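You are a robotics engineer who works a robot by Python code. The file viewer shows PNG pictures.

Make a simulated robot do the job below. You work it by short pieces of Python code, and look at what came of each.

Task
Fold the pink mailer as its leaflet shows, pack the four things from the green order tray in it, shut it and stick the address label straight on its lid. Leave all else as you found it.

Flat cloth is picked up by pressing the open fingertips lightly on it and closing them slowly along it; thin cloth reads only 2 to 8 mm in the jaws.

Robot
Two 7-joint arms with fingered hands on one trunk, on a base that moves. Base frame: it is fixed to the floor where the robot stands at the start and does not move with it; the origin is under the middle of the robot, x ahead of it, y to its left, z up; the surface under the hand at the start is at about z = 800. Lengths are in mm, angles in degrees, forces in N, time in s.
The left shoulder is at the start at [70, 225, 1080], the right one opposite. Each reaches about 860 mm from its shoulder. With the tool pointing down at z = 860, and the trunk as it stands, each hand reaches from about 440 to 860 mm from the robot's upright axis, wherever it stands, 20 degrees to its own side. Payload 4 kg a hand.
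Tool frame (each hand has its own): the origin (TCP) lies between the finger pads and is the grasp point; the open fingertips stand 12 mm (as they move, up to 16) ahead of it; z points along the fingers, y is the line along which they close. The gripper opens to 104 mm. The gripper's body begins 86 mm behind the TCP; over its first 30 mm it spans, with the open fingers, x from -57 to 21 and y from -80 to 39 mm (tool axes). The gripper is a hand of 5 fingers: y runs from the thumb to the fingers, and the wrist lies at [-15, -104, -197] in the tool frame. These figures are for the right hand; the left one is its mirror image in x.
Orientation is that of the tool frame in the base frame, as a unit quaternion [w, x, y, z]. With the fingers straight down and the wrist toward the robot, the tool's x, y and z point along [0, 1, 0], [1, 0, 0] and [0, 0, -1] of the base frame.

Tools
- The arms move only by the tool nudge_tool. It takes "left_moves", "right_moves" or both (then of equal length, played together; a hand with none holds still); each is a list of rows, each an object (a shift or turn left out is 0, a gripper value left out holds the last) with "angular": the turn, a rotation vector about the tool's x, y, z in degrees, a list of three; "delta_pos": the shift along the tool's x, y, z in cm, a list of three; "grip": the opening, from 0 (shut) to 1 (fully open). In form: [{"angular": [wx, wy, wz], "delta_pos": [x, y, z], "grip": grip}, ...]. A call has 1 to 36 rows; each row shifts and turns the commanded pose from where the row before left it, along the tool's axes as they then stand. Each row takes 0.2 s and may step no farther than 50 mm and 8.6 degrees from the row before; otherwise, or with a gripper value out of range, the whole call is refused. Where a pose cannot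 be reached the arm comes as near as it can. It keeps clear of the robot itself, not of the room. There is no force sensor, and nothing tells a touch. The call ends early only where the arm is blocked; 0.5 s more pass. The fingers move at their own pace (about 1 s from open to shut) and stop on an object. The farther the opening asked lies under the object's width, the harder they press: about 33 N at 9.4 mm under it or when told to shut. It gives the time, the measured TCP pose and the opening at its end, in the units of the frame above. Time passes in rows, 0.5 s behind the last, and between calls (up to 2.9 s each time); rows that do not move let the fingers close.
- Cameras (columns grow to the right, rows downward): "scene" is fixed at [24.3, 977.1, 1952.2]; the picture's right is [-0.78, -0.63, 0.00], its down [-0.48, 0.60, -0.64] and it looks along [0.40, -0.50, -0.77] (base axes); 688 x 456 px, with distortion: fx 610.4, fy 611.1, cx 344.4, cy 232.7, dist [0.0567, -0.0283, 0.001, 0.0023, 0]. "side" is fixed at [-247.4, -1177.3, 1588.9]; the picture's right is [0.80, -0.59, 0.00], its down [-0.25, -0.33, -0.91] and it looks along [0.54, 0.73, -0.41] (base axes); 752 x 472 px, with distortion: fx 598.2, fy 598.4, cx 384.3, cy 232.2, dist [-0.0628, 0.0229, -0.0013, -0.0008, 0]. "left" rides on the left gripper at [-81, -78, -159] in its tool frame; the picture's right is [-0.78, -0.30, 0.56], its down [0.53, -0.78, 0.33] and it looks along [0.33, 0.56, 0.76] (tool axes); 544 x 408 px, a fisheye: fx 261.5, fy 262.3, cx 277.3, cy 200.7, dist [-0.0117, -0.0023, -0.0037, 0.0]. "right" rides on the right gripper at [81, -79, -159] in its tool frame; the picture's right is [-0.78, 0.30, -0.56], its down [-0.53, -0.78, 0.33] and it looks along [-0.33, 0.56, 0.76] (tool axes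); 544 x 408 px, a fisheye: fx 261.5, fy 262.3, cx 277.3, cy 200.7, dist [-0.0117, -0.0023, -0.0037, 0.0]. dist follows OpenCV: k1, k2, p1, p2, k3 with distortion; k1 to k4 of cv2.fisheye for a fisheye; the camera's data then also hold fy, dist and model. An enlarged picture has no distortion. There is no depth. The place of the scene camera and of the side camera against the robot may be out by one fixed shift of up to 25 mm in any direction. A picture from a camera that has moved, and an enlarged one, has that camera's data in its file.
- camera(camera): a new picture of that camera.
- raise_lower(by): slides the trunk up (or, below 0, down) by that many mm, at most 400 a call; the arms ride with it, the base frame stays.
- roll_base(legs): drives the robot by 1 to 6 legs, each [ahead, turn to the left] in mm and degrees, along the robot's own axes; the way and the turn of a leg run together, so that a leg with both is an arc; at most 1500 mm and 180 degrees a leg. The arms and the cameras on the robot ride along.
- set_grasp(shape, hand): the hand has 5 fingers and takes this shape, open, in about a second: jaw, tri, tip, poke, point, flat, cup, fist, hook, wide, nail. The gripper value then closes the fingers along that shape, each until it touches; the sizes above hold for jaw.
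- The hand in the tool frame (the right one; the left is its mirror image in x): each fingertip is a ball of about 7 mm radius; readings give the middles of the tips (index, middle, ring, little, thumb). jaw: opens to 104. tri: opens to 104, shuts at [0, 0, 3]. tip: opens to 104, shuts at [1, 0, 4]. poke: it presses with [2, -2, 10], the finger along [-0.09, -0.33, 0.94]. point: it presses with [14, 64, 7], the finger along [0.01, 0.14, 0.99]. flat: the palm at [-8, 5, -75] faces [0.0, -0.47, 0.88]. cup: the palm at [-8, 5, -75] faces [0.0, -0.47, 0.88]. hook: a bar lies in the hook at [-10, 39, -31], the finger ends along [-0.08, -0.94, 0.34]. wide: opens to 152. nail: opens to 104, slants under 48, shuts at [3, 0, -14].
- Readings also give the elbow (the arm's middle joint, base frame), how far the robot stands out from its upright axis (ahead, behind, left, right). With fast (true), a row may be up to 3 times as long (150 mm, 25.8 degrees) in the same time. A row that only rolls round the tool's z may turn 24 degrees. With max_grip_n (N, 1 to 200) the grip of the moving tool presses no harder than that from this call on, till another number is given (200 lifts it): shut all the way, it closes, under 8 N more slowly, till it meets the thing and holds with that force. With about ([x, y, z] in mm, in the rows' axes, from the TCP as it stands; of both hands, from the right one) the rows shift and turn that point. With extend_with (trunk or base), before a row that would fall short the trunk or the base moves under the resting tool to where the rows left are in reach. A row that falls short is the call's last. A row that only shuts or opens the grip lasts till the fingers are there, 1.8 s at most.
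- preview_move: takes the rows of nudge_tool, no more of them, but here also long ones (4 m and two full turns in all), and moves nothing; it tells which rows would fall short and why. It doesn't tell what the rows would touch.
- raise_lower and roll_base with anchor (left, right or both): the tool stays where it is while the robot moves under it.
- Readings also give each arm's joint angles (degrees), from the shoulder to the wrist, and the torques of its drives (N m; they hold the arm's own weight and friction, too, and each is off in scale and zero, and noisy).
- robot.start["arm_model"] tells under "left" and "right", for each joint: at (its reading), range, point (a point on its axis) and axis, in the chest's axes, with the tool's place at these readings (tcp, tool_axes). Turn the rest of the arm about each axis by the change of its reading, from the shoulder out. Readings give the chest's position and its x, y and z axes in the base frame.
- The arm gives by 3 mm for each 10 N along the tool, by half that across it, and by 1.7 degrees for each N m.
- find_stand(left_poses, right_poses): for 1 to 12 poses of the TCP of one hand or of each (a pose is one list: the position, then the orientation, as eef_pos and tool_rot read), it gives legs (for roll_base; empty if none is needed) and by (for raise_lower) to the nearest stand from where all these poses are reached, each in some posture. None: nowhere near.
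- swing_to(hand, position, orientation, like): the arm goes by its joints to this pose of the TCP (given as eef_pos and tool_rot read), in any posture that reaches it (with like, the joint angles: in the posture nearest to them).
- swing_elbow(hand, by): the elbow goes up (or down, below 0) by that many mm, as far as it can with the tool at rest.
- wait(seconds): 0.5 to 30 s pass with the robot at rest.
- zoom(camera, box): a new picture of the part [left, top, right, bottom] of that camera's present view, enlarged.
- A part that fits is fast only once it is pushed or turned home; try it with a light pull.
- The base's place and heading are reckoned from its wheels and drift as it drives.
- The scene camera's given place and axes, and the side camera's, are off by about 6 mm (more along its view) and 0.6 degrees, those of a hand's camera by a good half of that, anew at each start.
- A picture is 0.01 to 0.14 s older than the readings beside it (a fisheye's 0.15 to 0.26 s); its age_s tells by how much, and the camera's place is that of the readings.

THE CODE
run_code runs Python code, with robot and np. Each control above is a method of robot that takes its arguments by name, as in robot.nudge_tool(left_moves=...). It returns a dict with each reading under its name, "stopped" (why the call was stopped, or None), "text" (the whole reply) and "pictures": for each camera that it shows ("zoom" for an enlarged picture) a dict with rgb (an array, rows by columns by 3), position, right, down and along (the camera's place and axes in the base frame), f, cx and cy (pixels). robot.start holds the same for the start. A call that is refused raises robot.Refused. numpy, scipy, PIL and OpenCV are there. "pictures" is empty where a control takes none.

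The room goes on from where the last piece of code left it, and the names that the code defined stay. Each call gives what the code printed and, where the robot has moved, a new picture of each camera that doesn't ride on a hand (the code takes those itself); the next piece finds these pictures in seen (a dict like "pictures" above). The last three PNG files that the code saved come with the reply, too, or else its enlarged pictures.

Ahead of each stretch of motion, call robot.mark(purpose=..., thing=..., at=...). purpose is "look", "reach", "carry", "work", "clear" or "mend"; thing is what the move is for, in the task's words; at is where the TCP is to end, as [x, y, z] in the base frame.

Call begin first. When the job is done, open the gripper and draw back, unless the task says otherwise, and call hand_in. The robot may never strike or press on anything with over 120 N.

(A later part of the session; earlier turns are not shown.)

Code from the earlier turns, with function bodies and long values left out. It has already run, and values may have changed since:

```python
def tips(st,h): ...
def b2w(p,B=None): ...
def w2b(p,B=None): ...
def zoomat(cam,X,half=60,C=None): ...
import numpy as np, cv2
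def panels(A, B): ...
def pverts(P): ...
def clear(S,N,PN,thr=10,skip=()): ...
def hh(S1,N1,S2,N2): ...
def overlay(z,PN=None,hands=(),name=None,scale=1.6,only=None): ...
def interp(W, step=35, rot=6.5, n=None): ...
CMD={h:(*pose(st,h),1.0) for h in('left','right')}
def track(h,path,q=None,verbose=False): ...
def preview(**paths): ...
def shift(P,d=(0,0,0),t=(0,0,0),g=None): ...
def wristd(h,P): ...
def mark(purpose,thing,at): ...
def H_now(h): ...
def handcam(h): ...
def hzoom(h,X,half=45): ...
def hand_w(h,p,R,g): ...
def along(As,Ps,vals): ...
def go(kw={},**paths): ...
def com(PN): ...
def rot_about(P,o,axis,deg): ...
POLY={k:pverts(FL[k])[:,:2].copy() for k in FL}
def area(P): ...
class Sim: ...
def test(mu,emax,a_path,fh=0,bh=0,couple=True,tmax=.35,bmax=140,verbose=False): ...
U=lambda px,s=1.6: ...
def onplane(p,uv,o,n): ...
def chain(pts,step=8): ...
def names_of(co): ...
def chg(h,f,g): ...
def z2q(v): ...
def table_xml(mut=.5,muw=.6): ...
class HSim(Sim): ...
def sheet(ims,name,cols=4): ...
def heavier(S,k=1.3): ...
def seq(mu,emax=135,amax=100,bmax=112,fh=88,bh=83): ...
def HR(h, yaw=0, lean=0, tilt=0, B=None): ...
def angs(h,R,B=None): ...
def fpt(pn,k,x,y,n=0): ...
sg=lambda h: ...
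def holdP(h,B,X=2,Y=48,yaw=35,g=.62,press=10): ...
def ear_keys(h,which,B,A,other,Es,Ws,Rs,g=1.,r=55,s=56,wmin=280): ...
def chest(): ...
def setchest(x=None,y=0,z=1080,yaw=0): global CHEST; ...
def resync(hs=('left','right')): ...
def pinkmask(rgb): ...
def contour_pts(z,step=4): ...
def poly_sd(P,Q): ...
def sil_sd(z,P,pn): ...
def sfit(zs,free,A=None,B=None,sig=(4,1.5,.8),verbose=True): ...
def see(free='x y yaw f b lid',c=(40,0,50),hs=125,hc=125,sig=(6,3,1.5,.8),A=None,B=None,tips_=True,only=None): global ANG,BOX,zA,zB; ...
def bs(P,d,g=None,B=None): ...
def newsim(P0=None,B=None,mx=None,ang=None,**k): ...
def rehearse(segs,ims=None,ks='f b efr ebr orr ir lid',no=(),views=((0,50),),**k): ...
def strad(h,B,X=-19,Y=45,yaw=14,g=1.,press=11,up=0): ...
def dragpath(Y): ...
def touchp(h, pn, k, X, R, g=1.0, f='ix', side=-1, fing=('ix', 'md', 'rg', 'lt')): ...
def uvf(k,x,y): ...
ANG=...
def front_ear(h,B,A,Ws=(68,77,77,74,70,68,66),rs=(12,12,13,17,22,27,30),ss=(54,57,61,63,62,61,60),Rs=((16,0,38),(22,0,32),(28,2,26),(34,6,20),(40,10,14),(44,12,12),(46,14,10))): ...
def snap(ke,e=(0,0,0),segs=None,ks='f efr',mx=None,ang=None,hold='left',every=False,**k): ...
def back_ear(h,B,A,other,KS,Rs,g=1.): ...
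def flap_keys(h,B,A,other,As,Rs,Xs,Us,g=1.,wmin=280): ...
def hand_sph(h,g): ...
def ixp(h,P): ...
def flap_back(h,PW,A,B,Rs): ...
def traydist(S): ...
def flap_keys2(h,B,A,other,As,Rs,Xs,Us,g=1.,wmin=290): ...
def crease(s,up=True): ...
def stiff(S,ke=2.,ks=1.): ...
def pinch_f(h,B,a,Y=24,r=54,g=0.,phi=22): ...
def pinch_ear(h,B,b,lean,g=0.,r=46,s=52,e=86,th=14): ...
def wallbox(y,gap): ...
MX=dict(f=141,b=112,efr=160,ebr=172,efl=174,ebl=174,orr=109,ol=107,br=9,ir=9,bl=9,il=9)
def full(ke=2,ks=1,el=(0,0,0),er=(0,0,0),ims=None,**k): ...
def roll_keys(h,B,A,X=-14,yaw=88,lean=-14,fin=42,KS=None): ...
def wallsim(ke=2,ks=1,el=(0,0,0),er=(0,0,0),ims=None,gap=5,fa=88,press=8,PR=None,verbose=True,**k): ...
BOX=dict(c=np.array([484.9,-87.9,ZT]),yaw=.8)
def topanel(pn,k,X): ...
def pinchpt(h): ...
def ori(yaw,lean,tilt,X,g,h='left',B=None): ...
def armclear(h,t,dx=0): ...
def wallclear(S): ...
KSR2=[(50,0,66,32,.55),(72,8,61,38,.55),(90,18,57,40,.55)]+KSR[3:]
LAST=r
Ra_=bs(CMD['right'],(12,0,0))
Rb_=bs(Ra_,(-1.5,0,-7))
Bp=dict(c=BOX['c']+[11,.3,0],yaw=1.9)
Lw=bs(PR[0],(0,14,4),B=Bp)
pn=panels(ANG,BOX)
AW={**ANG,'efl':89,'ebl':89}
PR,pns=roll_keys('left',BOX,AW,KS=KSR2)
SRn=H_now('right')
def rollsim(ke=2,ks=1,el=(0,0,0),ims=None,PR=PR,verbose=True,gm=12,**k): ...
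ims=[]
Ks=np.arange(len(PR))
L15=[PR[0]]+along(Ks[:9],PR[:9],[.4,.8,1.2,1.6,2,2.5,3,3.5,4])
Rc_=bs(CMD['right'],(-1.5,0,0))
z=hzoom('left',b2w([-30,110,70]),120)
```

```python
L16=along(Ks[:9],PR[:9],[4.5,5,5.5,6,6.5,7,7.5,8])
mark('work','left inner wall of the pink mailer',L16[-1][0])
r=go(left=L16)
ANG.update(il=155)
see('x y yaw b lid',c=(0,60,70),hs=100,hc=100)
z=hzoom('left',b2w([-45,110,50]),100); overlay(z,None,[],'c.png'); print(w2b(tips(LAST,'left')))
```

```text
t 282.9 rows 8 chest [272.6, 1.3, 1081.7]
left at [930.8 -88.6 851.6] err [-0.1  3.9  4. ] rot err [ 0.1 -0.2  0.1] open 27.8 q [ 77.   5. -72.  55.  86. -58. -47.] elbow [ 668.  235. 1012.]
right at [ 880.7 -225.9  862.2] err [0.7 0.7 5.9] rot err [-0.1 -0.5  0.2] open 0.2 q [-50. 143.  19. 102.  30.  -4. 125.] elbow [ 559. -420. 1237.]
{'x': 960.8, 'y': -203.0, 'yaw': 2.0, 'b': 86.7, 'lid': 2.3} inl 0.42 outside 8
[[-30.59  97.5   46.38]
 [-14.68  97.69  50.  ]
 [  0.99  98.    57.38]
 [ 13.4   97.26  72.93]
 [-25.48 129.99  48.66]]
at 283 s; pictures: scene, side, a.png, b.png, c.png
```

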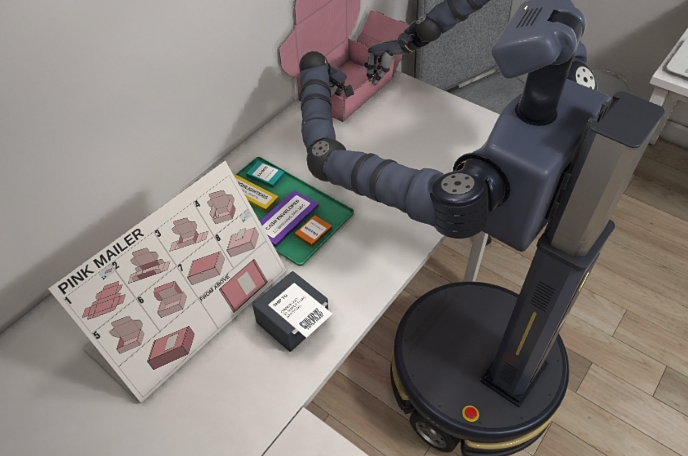

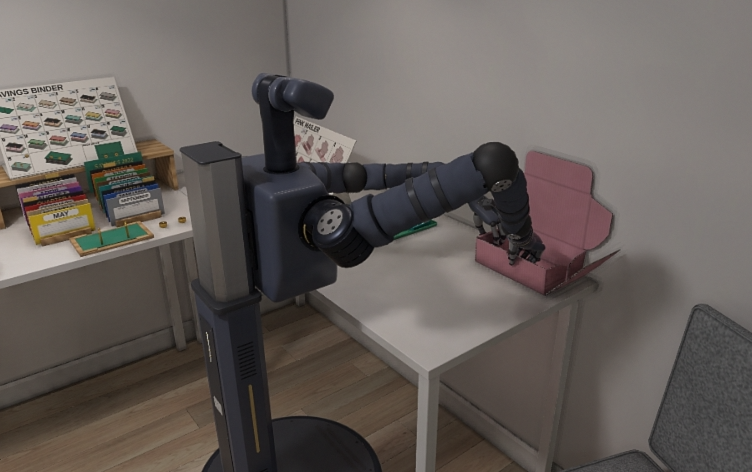

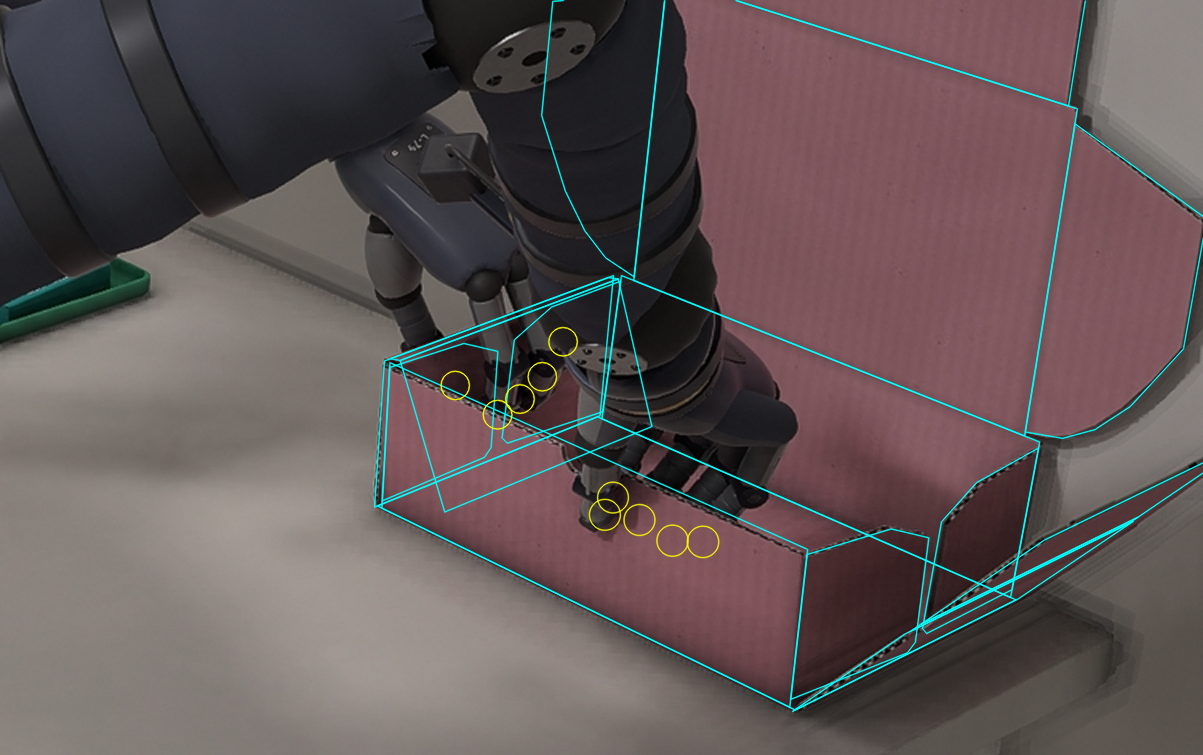

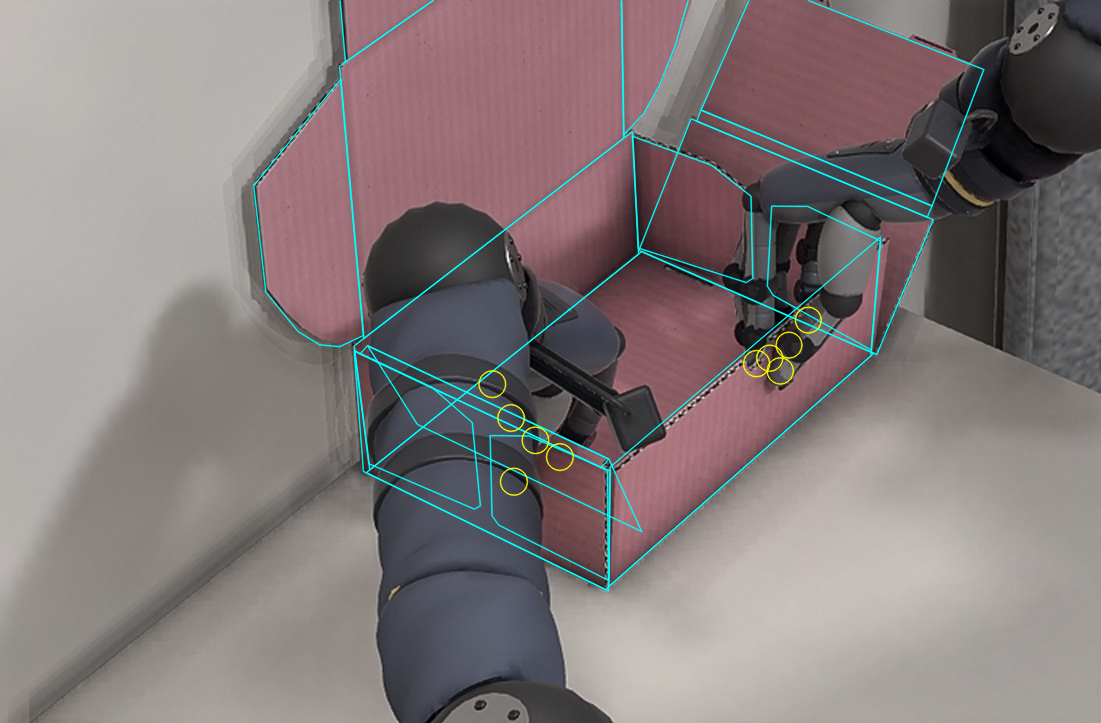

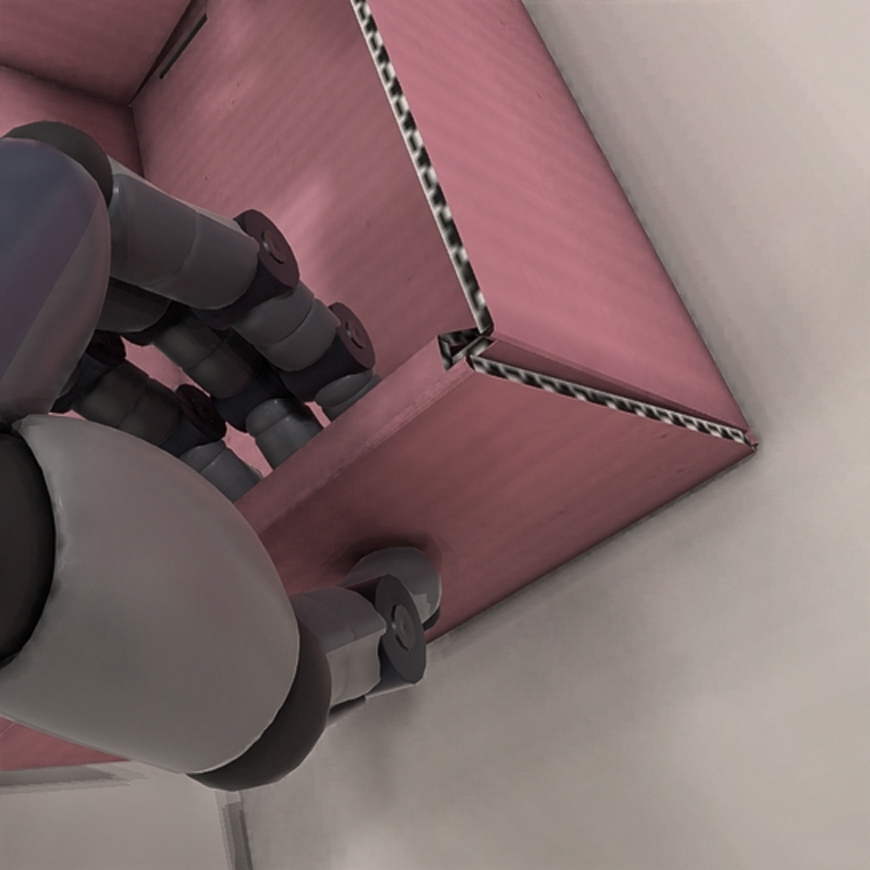

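```python
Pf=bs(PR[9],(0,-2,0))
L17=interp([CMD['left'],Pf],n=3)+[Pf]
mark('work','left inner wall of the pink mailer',Pf[0])
r=go(left=L17)
ANG.update(il=180)
print(w2b(tips(LAST,'left')))
z=zoomat('side',b2w([-20,110,50]),45); overlay(z,None,[],'a.png')
z=handcam('right'); overlay(z,None,[],'b.png',scale=2)
z=hzoom('left',b2w([-45,110,50]),100); overlay(z,None,[],'c.png')
```

```text
t 284.2 rows 4 chest [273.0, -0.3, 1080.4]
left at [930.7 -86.3 850.1] err [-0.3 -3.   3.3] rot err [-0.2 -0.3 -0.4] open 21.9 q [ 78.   5. -72.  55.  85. -60. -47.] elbow [ 668.  232. 1015.]
right at [ 880.3 -225.   861.5] err [0.3 1.6 5.2] rot err [ 0.1 -0.5  0.3] open 0.2 q [-50. 143.  19. 102.  30.  -4. 125.] elbow [ 559. -420. 1237.]
[[-30.51 100.57  44.94]
 [-14.41 101.43  48.51]
 [  1.24 102.48  53.83]
 [ 11.98 102.44  70.48]
 [-26.27 131.01  47.56]]
at 284 s; pictures: scene, side, a.png, b.png, c.png
```

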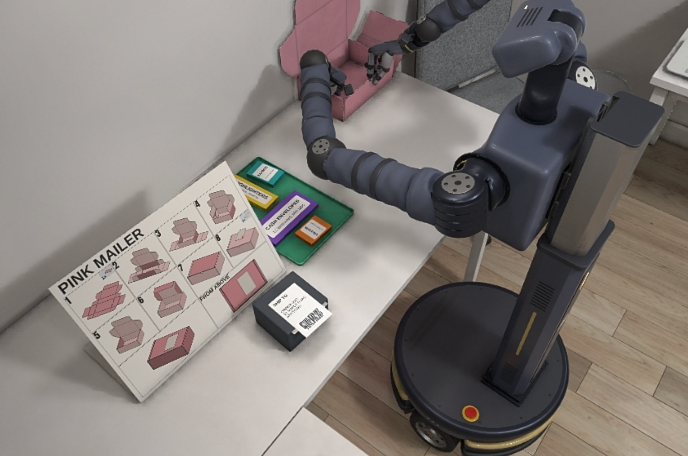

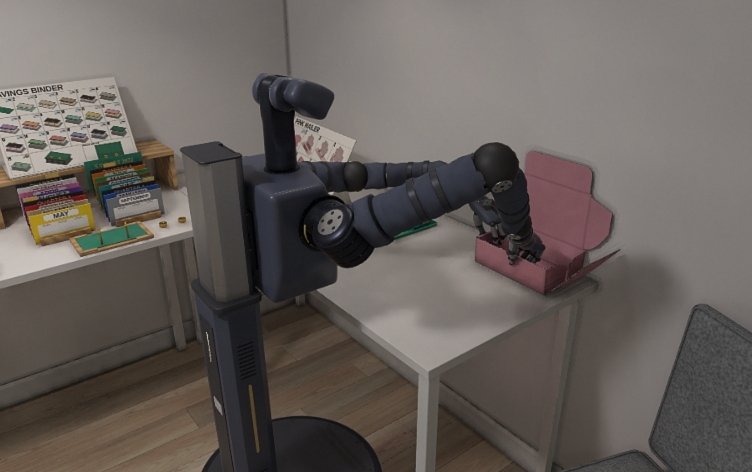

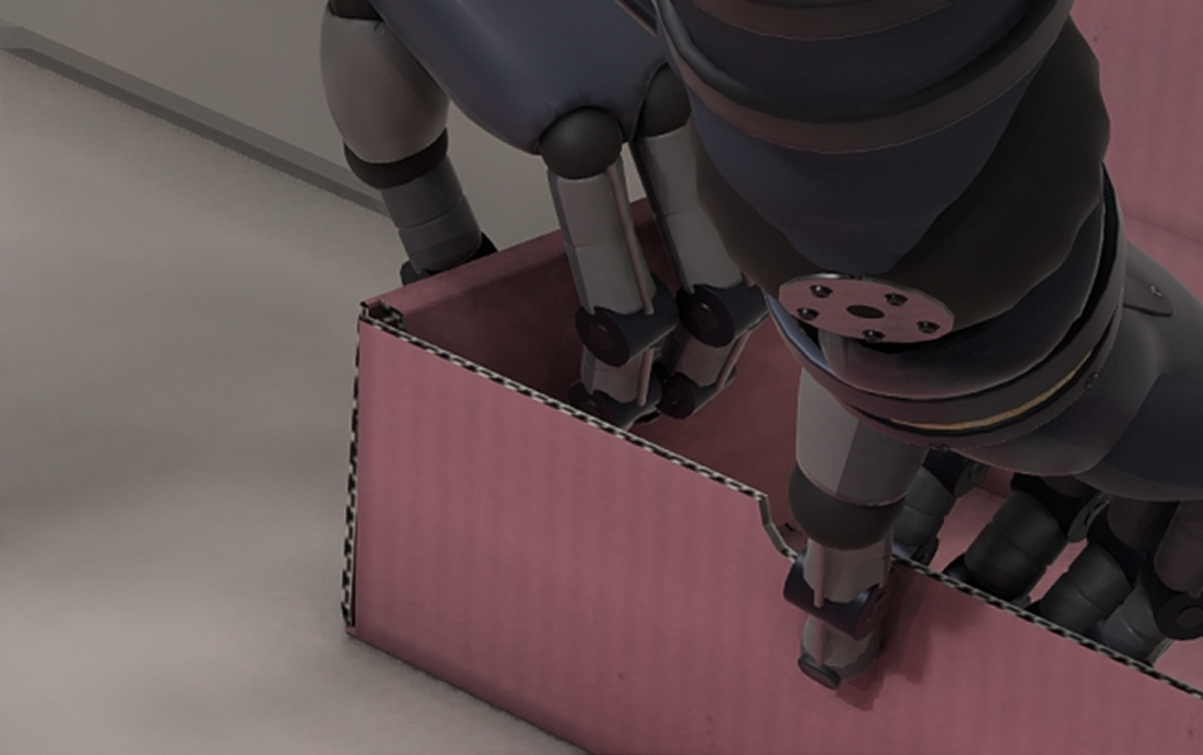

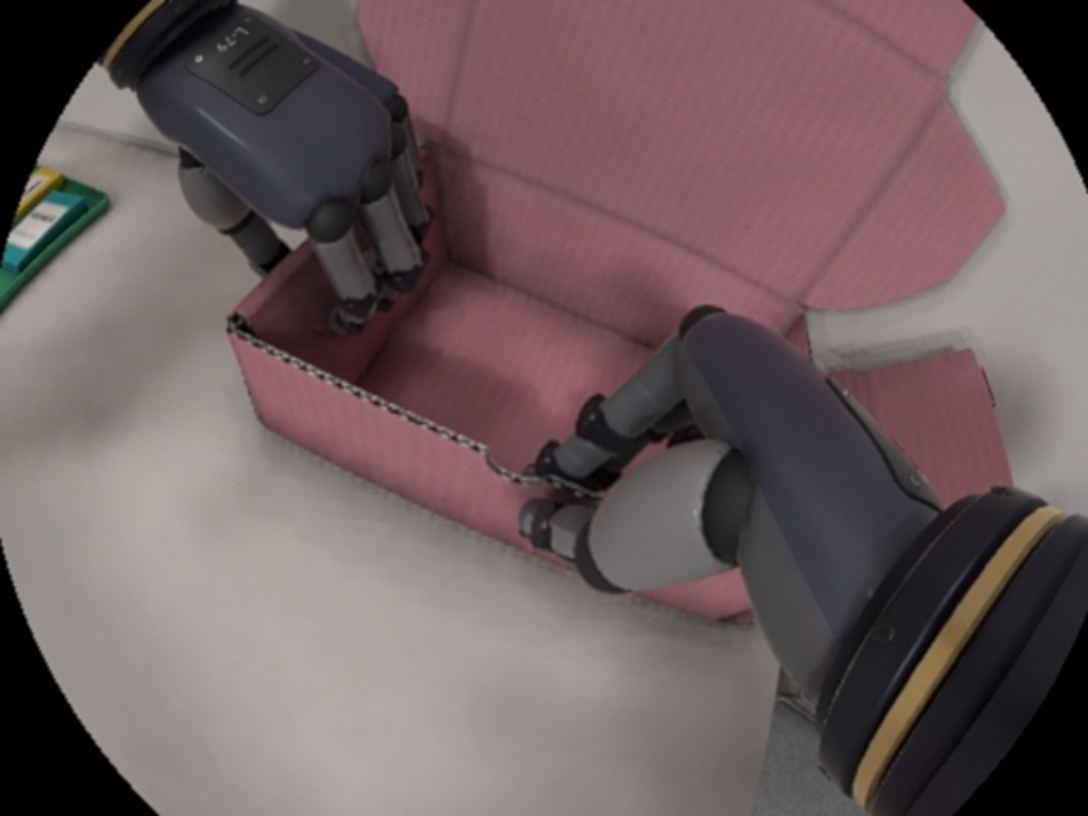

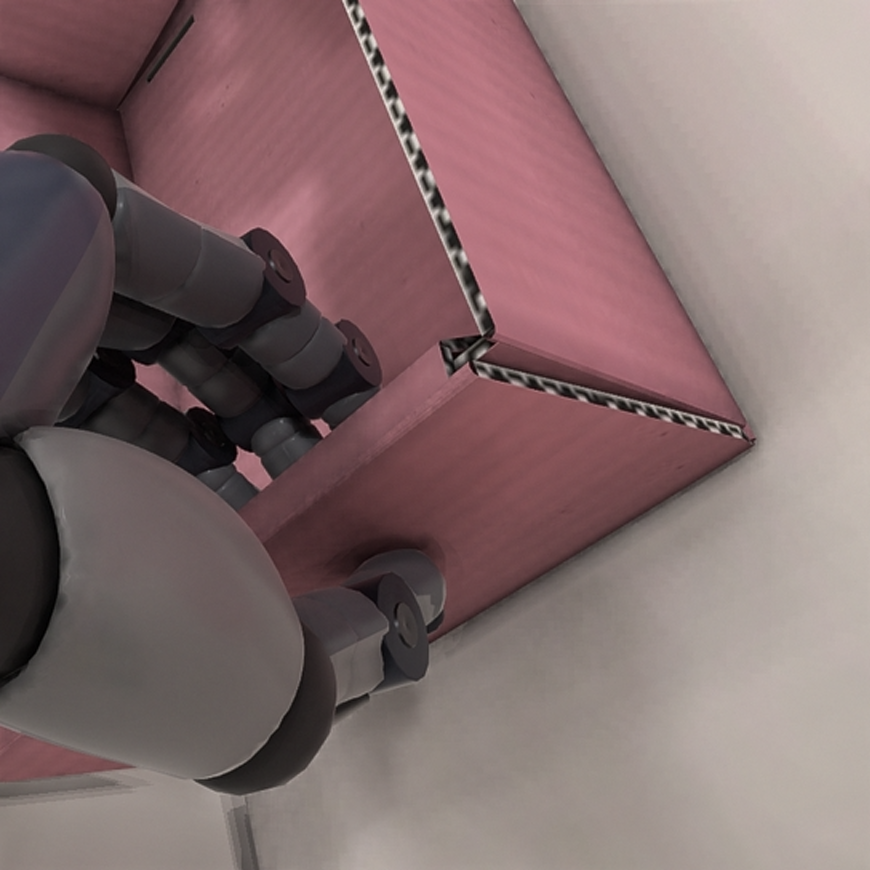

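```python
z=hzoom('right',b2w([10,105,10]),45); overlay(z,None,[],'a.png')
for a_ in (160,168): overlay(z,panels({**ANG,'il':a_},BOX),[],'%s.png'%('b' if a_==160 else 'c'),only=['il','base'])
r=robot.camera(camera='left'); print(r['text'][:600])
```

```text
taken
at 284 s; pictures: a.png, b.png, c.png
```

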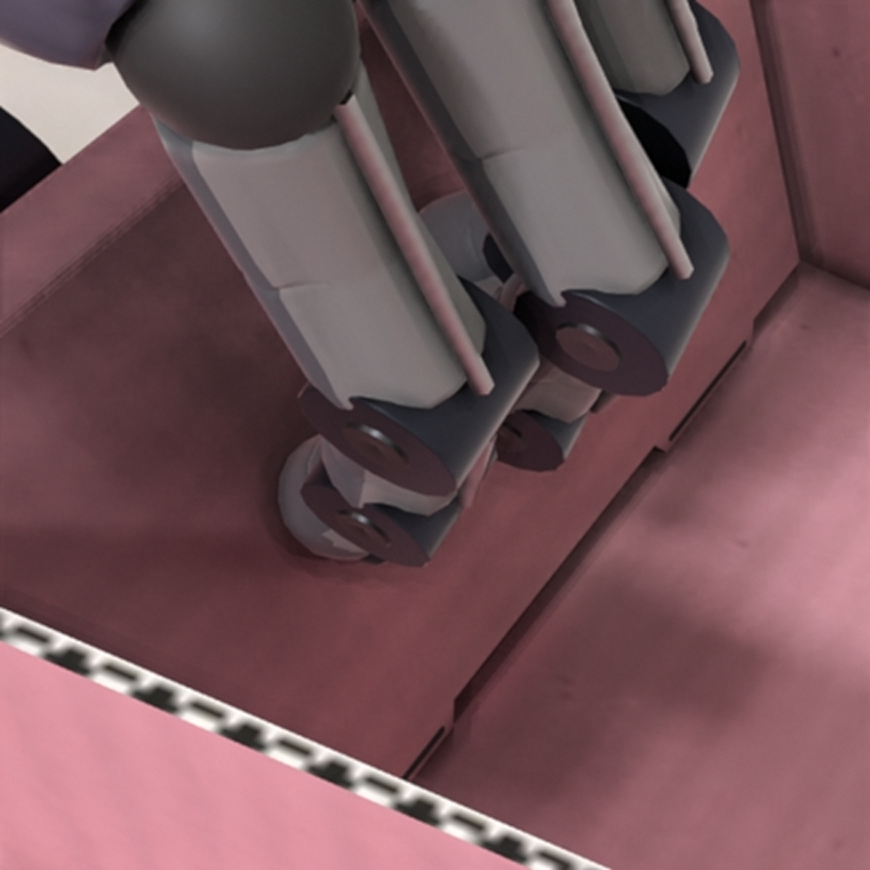

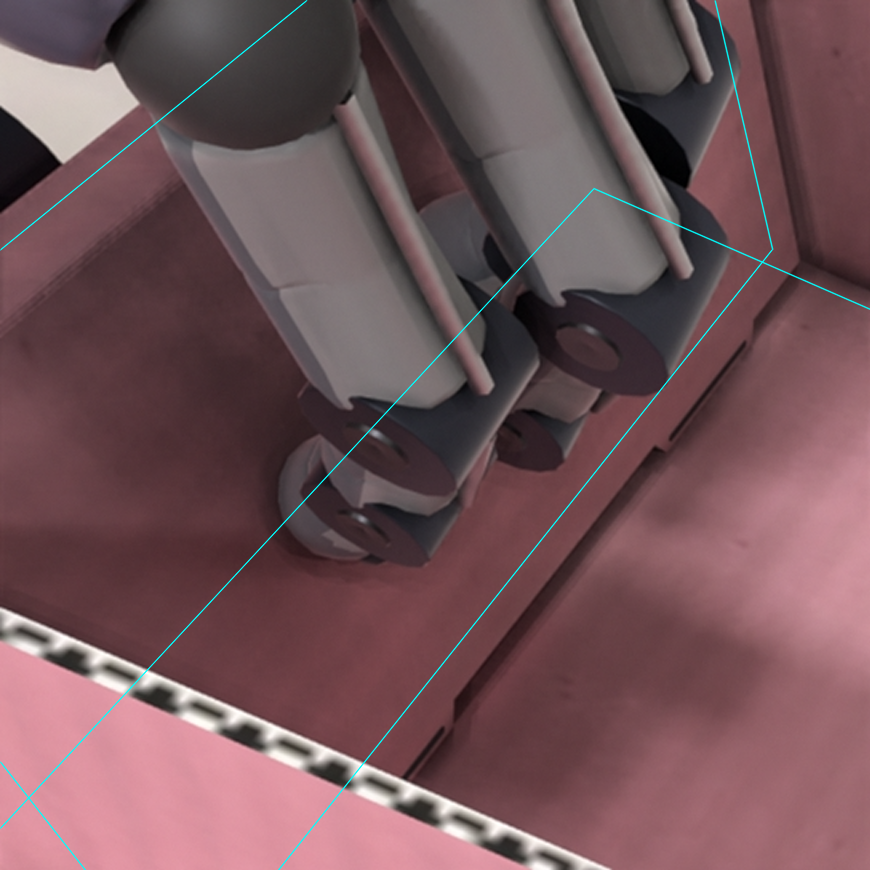

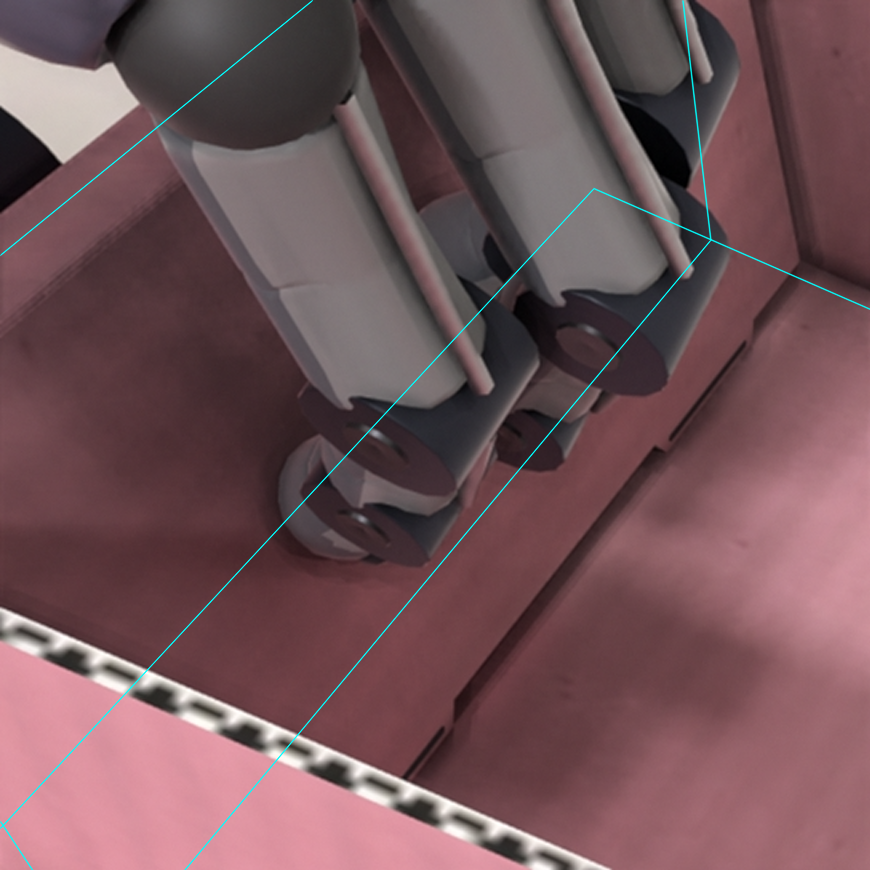

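```python
mark('work','left inner wall of the pink mailer',CMD['left'][0])
r=go(left=[CMD['left']]*3,kw=dict(max_grip_n=28))
print(w2b(tips(LAST,'left')))
z=hzoom('right',b2w([10,105,10]),45); overlay(z,None,[],'a.png')
z=hzoom('left',b2w([-45,110,50]),100); overlay(z,None,[],'c.png')
```

```text
t 284.9 rows 3 chest [272.9, -0.4, 1080.4]
left at [930.6 -86.  850.3] err [-0.4 -2.7  3.5] rot err [-0.2 -0.3 -0.5] open 18.7 q [ 78.   5. -72.  55.  85. -60. -47.] elbow [ 668.  232. 1015.]
right at [ 880.3 -224.9  861.5] err [0.3 1.7 5.2] rot err [ 0.1 -0.5  0.3] open 0.2 q [-50. 143.  19. 102.  30.  -4. 125.] elbow [ 559. -420. 1237.]
[[-30.63 100.88  45.13]
 [-14.53 101.71  48.71]
 [  1.37 104.14  55.33]
 [ 12.16 105.07  70.87]
 [-26.43 130.51  47.84]]
at 285 s; pictures: scene, side, a.png, c.png
```

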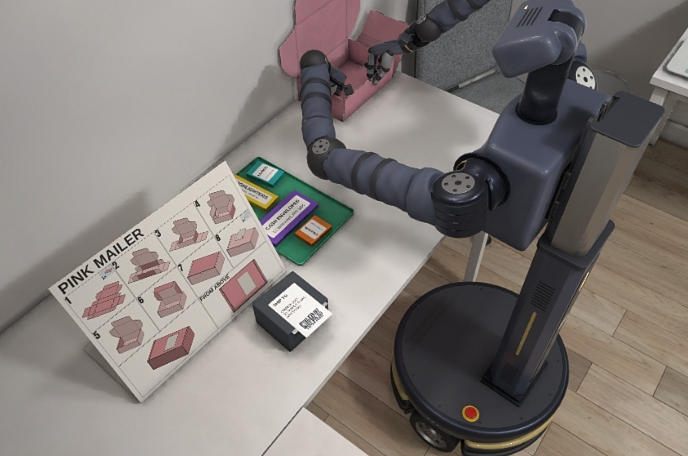

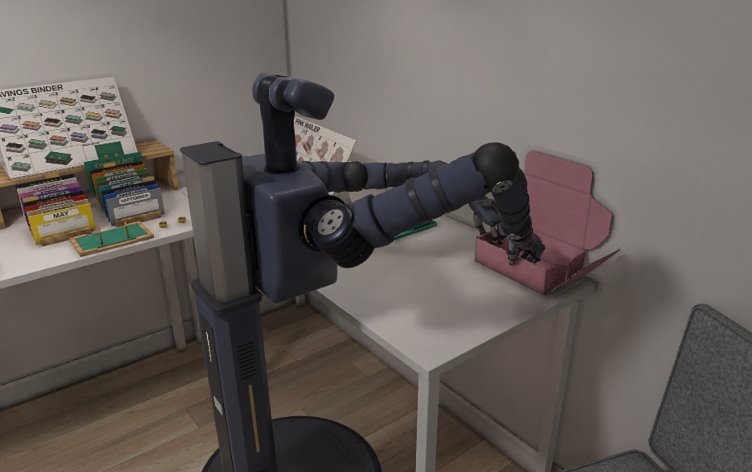

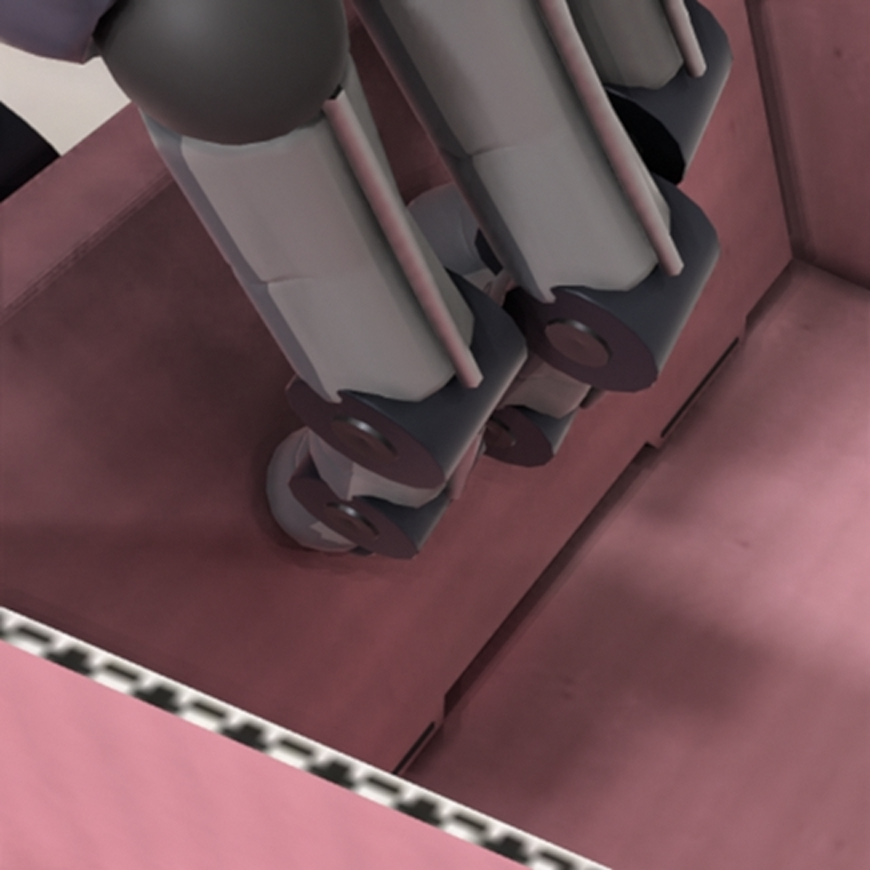

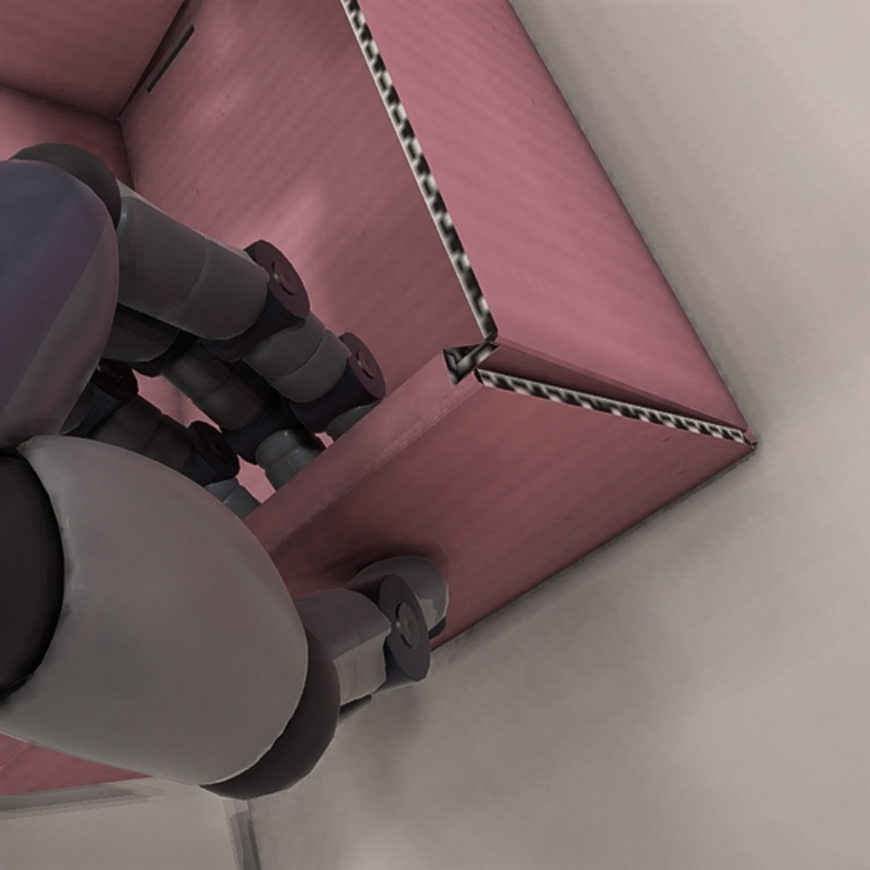

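```python
Pn_=CMD['left']; print(w2b(Pn_[0]))
Pa=bs(Pn_,(0,-9,0),g=.33); Pb=bs(Pa,(0,0,-25)); Pc=bs(Pb,(0,9,0),g=0.)
for P,a_ in ((Pa,158),(Pb,160),(Pc,180)):
    S,N=hand_w('left',*P); print(w2b(P[0]).round(),clear(S,N,panels({**ANG,'il':a_},BOX),8),hh(S,N,H_now('right'),['o']*len(SRn)),int(wristd('left',P)),w2b(S[np.array(N)=='ixT'][-1,:3]).round())
L18=[Pa,Pa]+interp([Pa,Pb],n=2)
rp=preview(left=L18+[Pc])
```

```text
[-25.62 120.69  45.4 ]
[-26. 112.  45.] ['efl:thT 5', 'ol:thT 2', 'il:ixT 5'] 72(md-o) 589 [-30.  88.  40.]
[-26. 112.  20.] ['base:ixT 5', 'efl:thT 5', 'ol:thT 2', 'brl:th 7', 'il:ixT -2'] 72(md-o) 591 [-30.  88.  15.]
[-26. 121.  20.] ['base:ixT 5', 'efl:thT -3', 'ebl:rgT 1', 'ol:thT -6', 'il:mdT -4'] 86(md-o) 588 [-30. 114.  15.]
every row is in reach
at 285 s; pictures: scene, side
```

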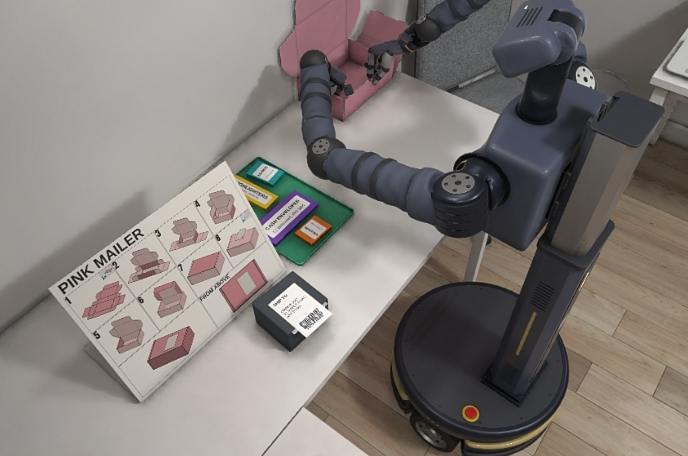

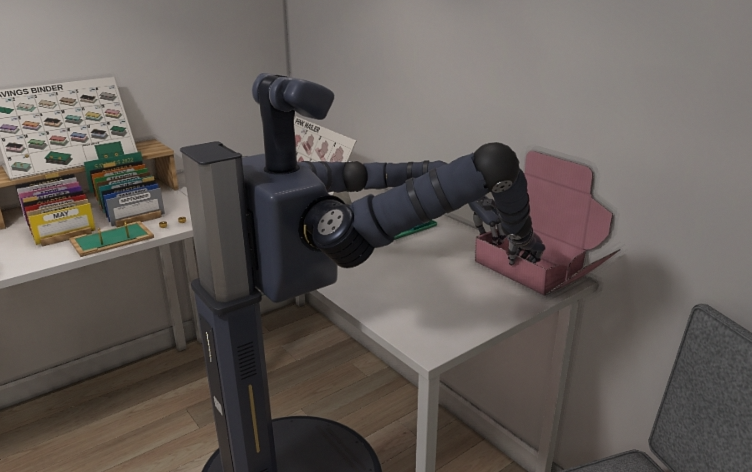

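```python
Pa=bs(Pn_,(0,-7,2),g=.29); Pb=bs(Pn_,(0,-10,-25),g=.35); Pc=bs(Pn_,(0,-2,-25),g=0.)
L18=[Pa,Pa]+interp([Pa,Pb],n=3)+interp([Pb,Pc],n=3)+[Pc]*2
mark('work','left inner wall of the pink mailer',Pc[0])
r=go(left=L18)
print(w2b(tips(LAST,'left')))
z=hzoom('right',b2w([10,105,10]),55); overlay(z,None,[],'a.png')
z=hzoom('left',b2w([-45,110,50]),100); overlay(z,None,[],'c.png')
```

```text
t 287.4 rows 10 chest [273.1, 0.7, 1080.1]
left at [933.7 -80.7 820.8] err [ 2.6  4.6 -1. ] rot err [ 0.2 -0.1  0. ] open 17.1 q [ 76.   5. -74.  54.  86. -57. -48.] elbow [ 664.  235. 1008.]
right at [ 880.8 -225.5  862.1] err [0.8 1.1 5.8] rot err [-0.1 -0.5  0.2] open 0.2 q [-50. 143.  18. 102.  30.  -4. 125.] elbow [ 560. -419. 1238.]
[[-27.39 108.55  16.33]
 [-10.84 108.31  20.29]
 [  3.99 107.1   26.69]
 [ 16.21 107.47  40.8 ]
 [-23.11 128.3   20.02]]
at 287 s; pictures: scene, side, a.png, c.png
```

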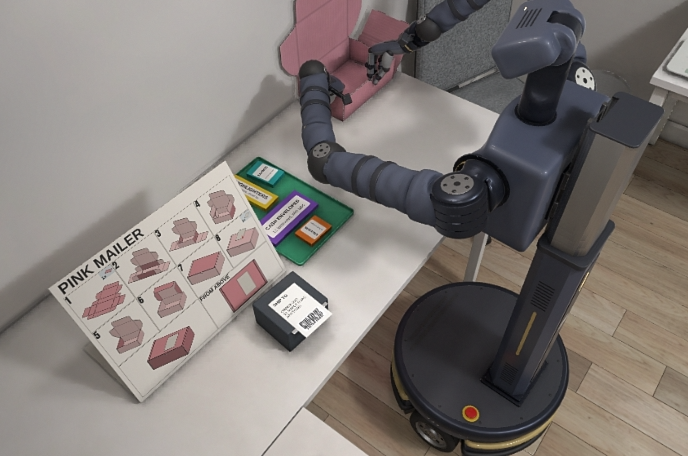

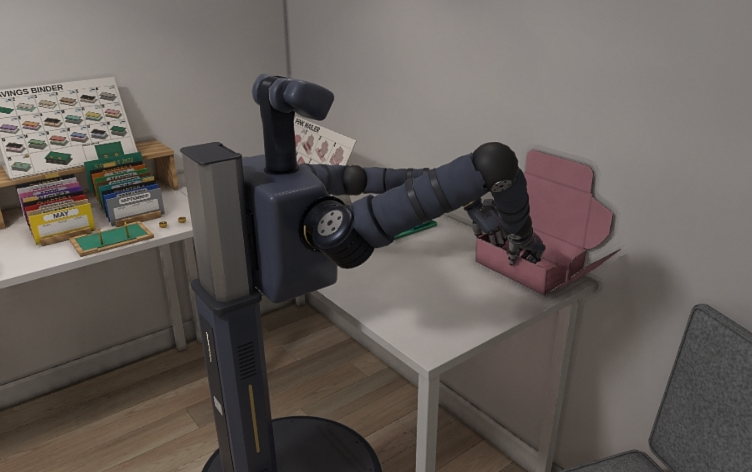

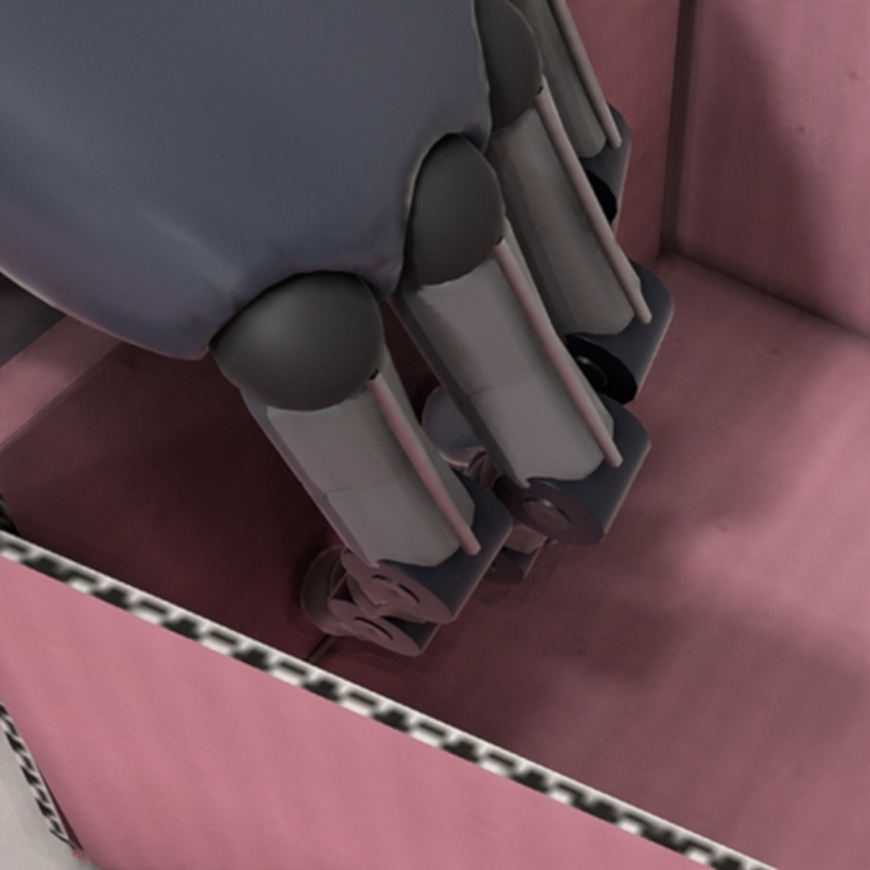

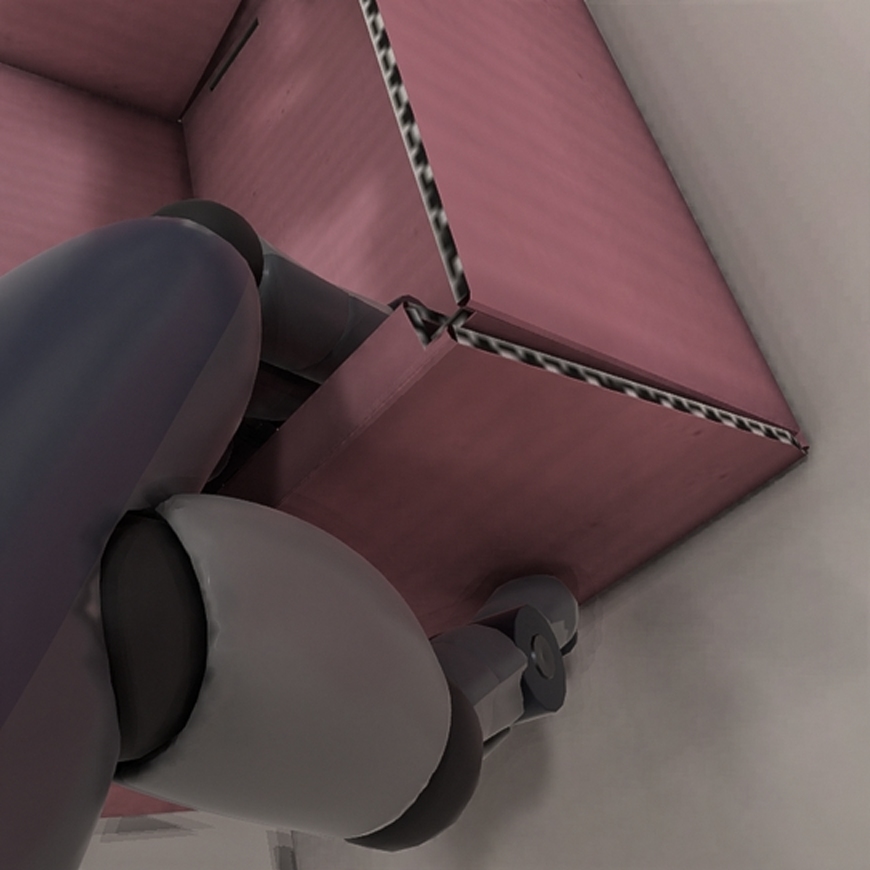

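```python
Pt=bs(CMD['left'],(1,0,2),g=.36)
mark('work','left inner wall of the pink mailer',Pt[0])
r=go(left=[Pt]*2)
print(w2b(tips(LAST,'left')))
ANG.update(il=180,ol=90,efl=90,ebl=90)
see('x y yaw b lid',c=(0,40,70),hs=110,hc=110)
z=hzoom('right',b2w([10,105,10]),55); overlay(z,None,[],'c.png')
```

```text
t 289.0 rows 2 chest [273.1, 0.2, 1080.1]
left at [934.  -83.6 825.6] err [1.9 1.7 1.8] rot err [ 0.1 -0.1 -0.1] open 39.2 q [ 76.   5. -74.  54.  86. -57. -48.] elbow [ 669.  229. 1004.]
right at [ 880.7 -225.7  862. ] err [0.7 0.9 5.7] rot err [-0.1 -0.5  0.2] open 0.2 q [-50. 143.  19. 102.  30.  -4. 125.] elbow [ 560. -419. 1238.]
[[-26.94  95.55  18.45]
 [-10.32  95.18  22.94]
 [  5.21  95.47  30.87]
 [ 16.72  92.22  46.21]
 [-22.53 147.12  21.41]]
{'x': 960.6, 'y': -204.3, 'yaw': 1.6, 'b': 86.6, 'lid': 2.5} inl 0.34 outside 35
at 289 s; pictures: scene, side, a.png, b.png, c.png
```

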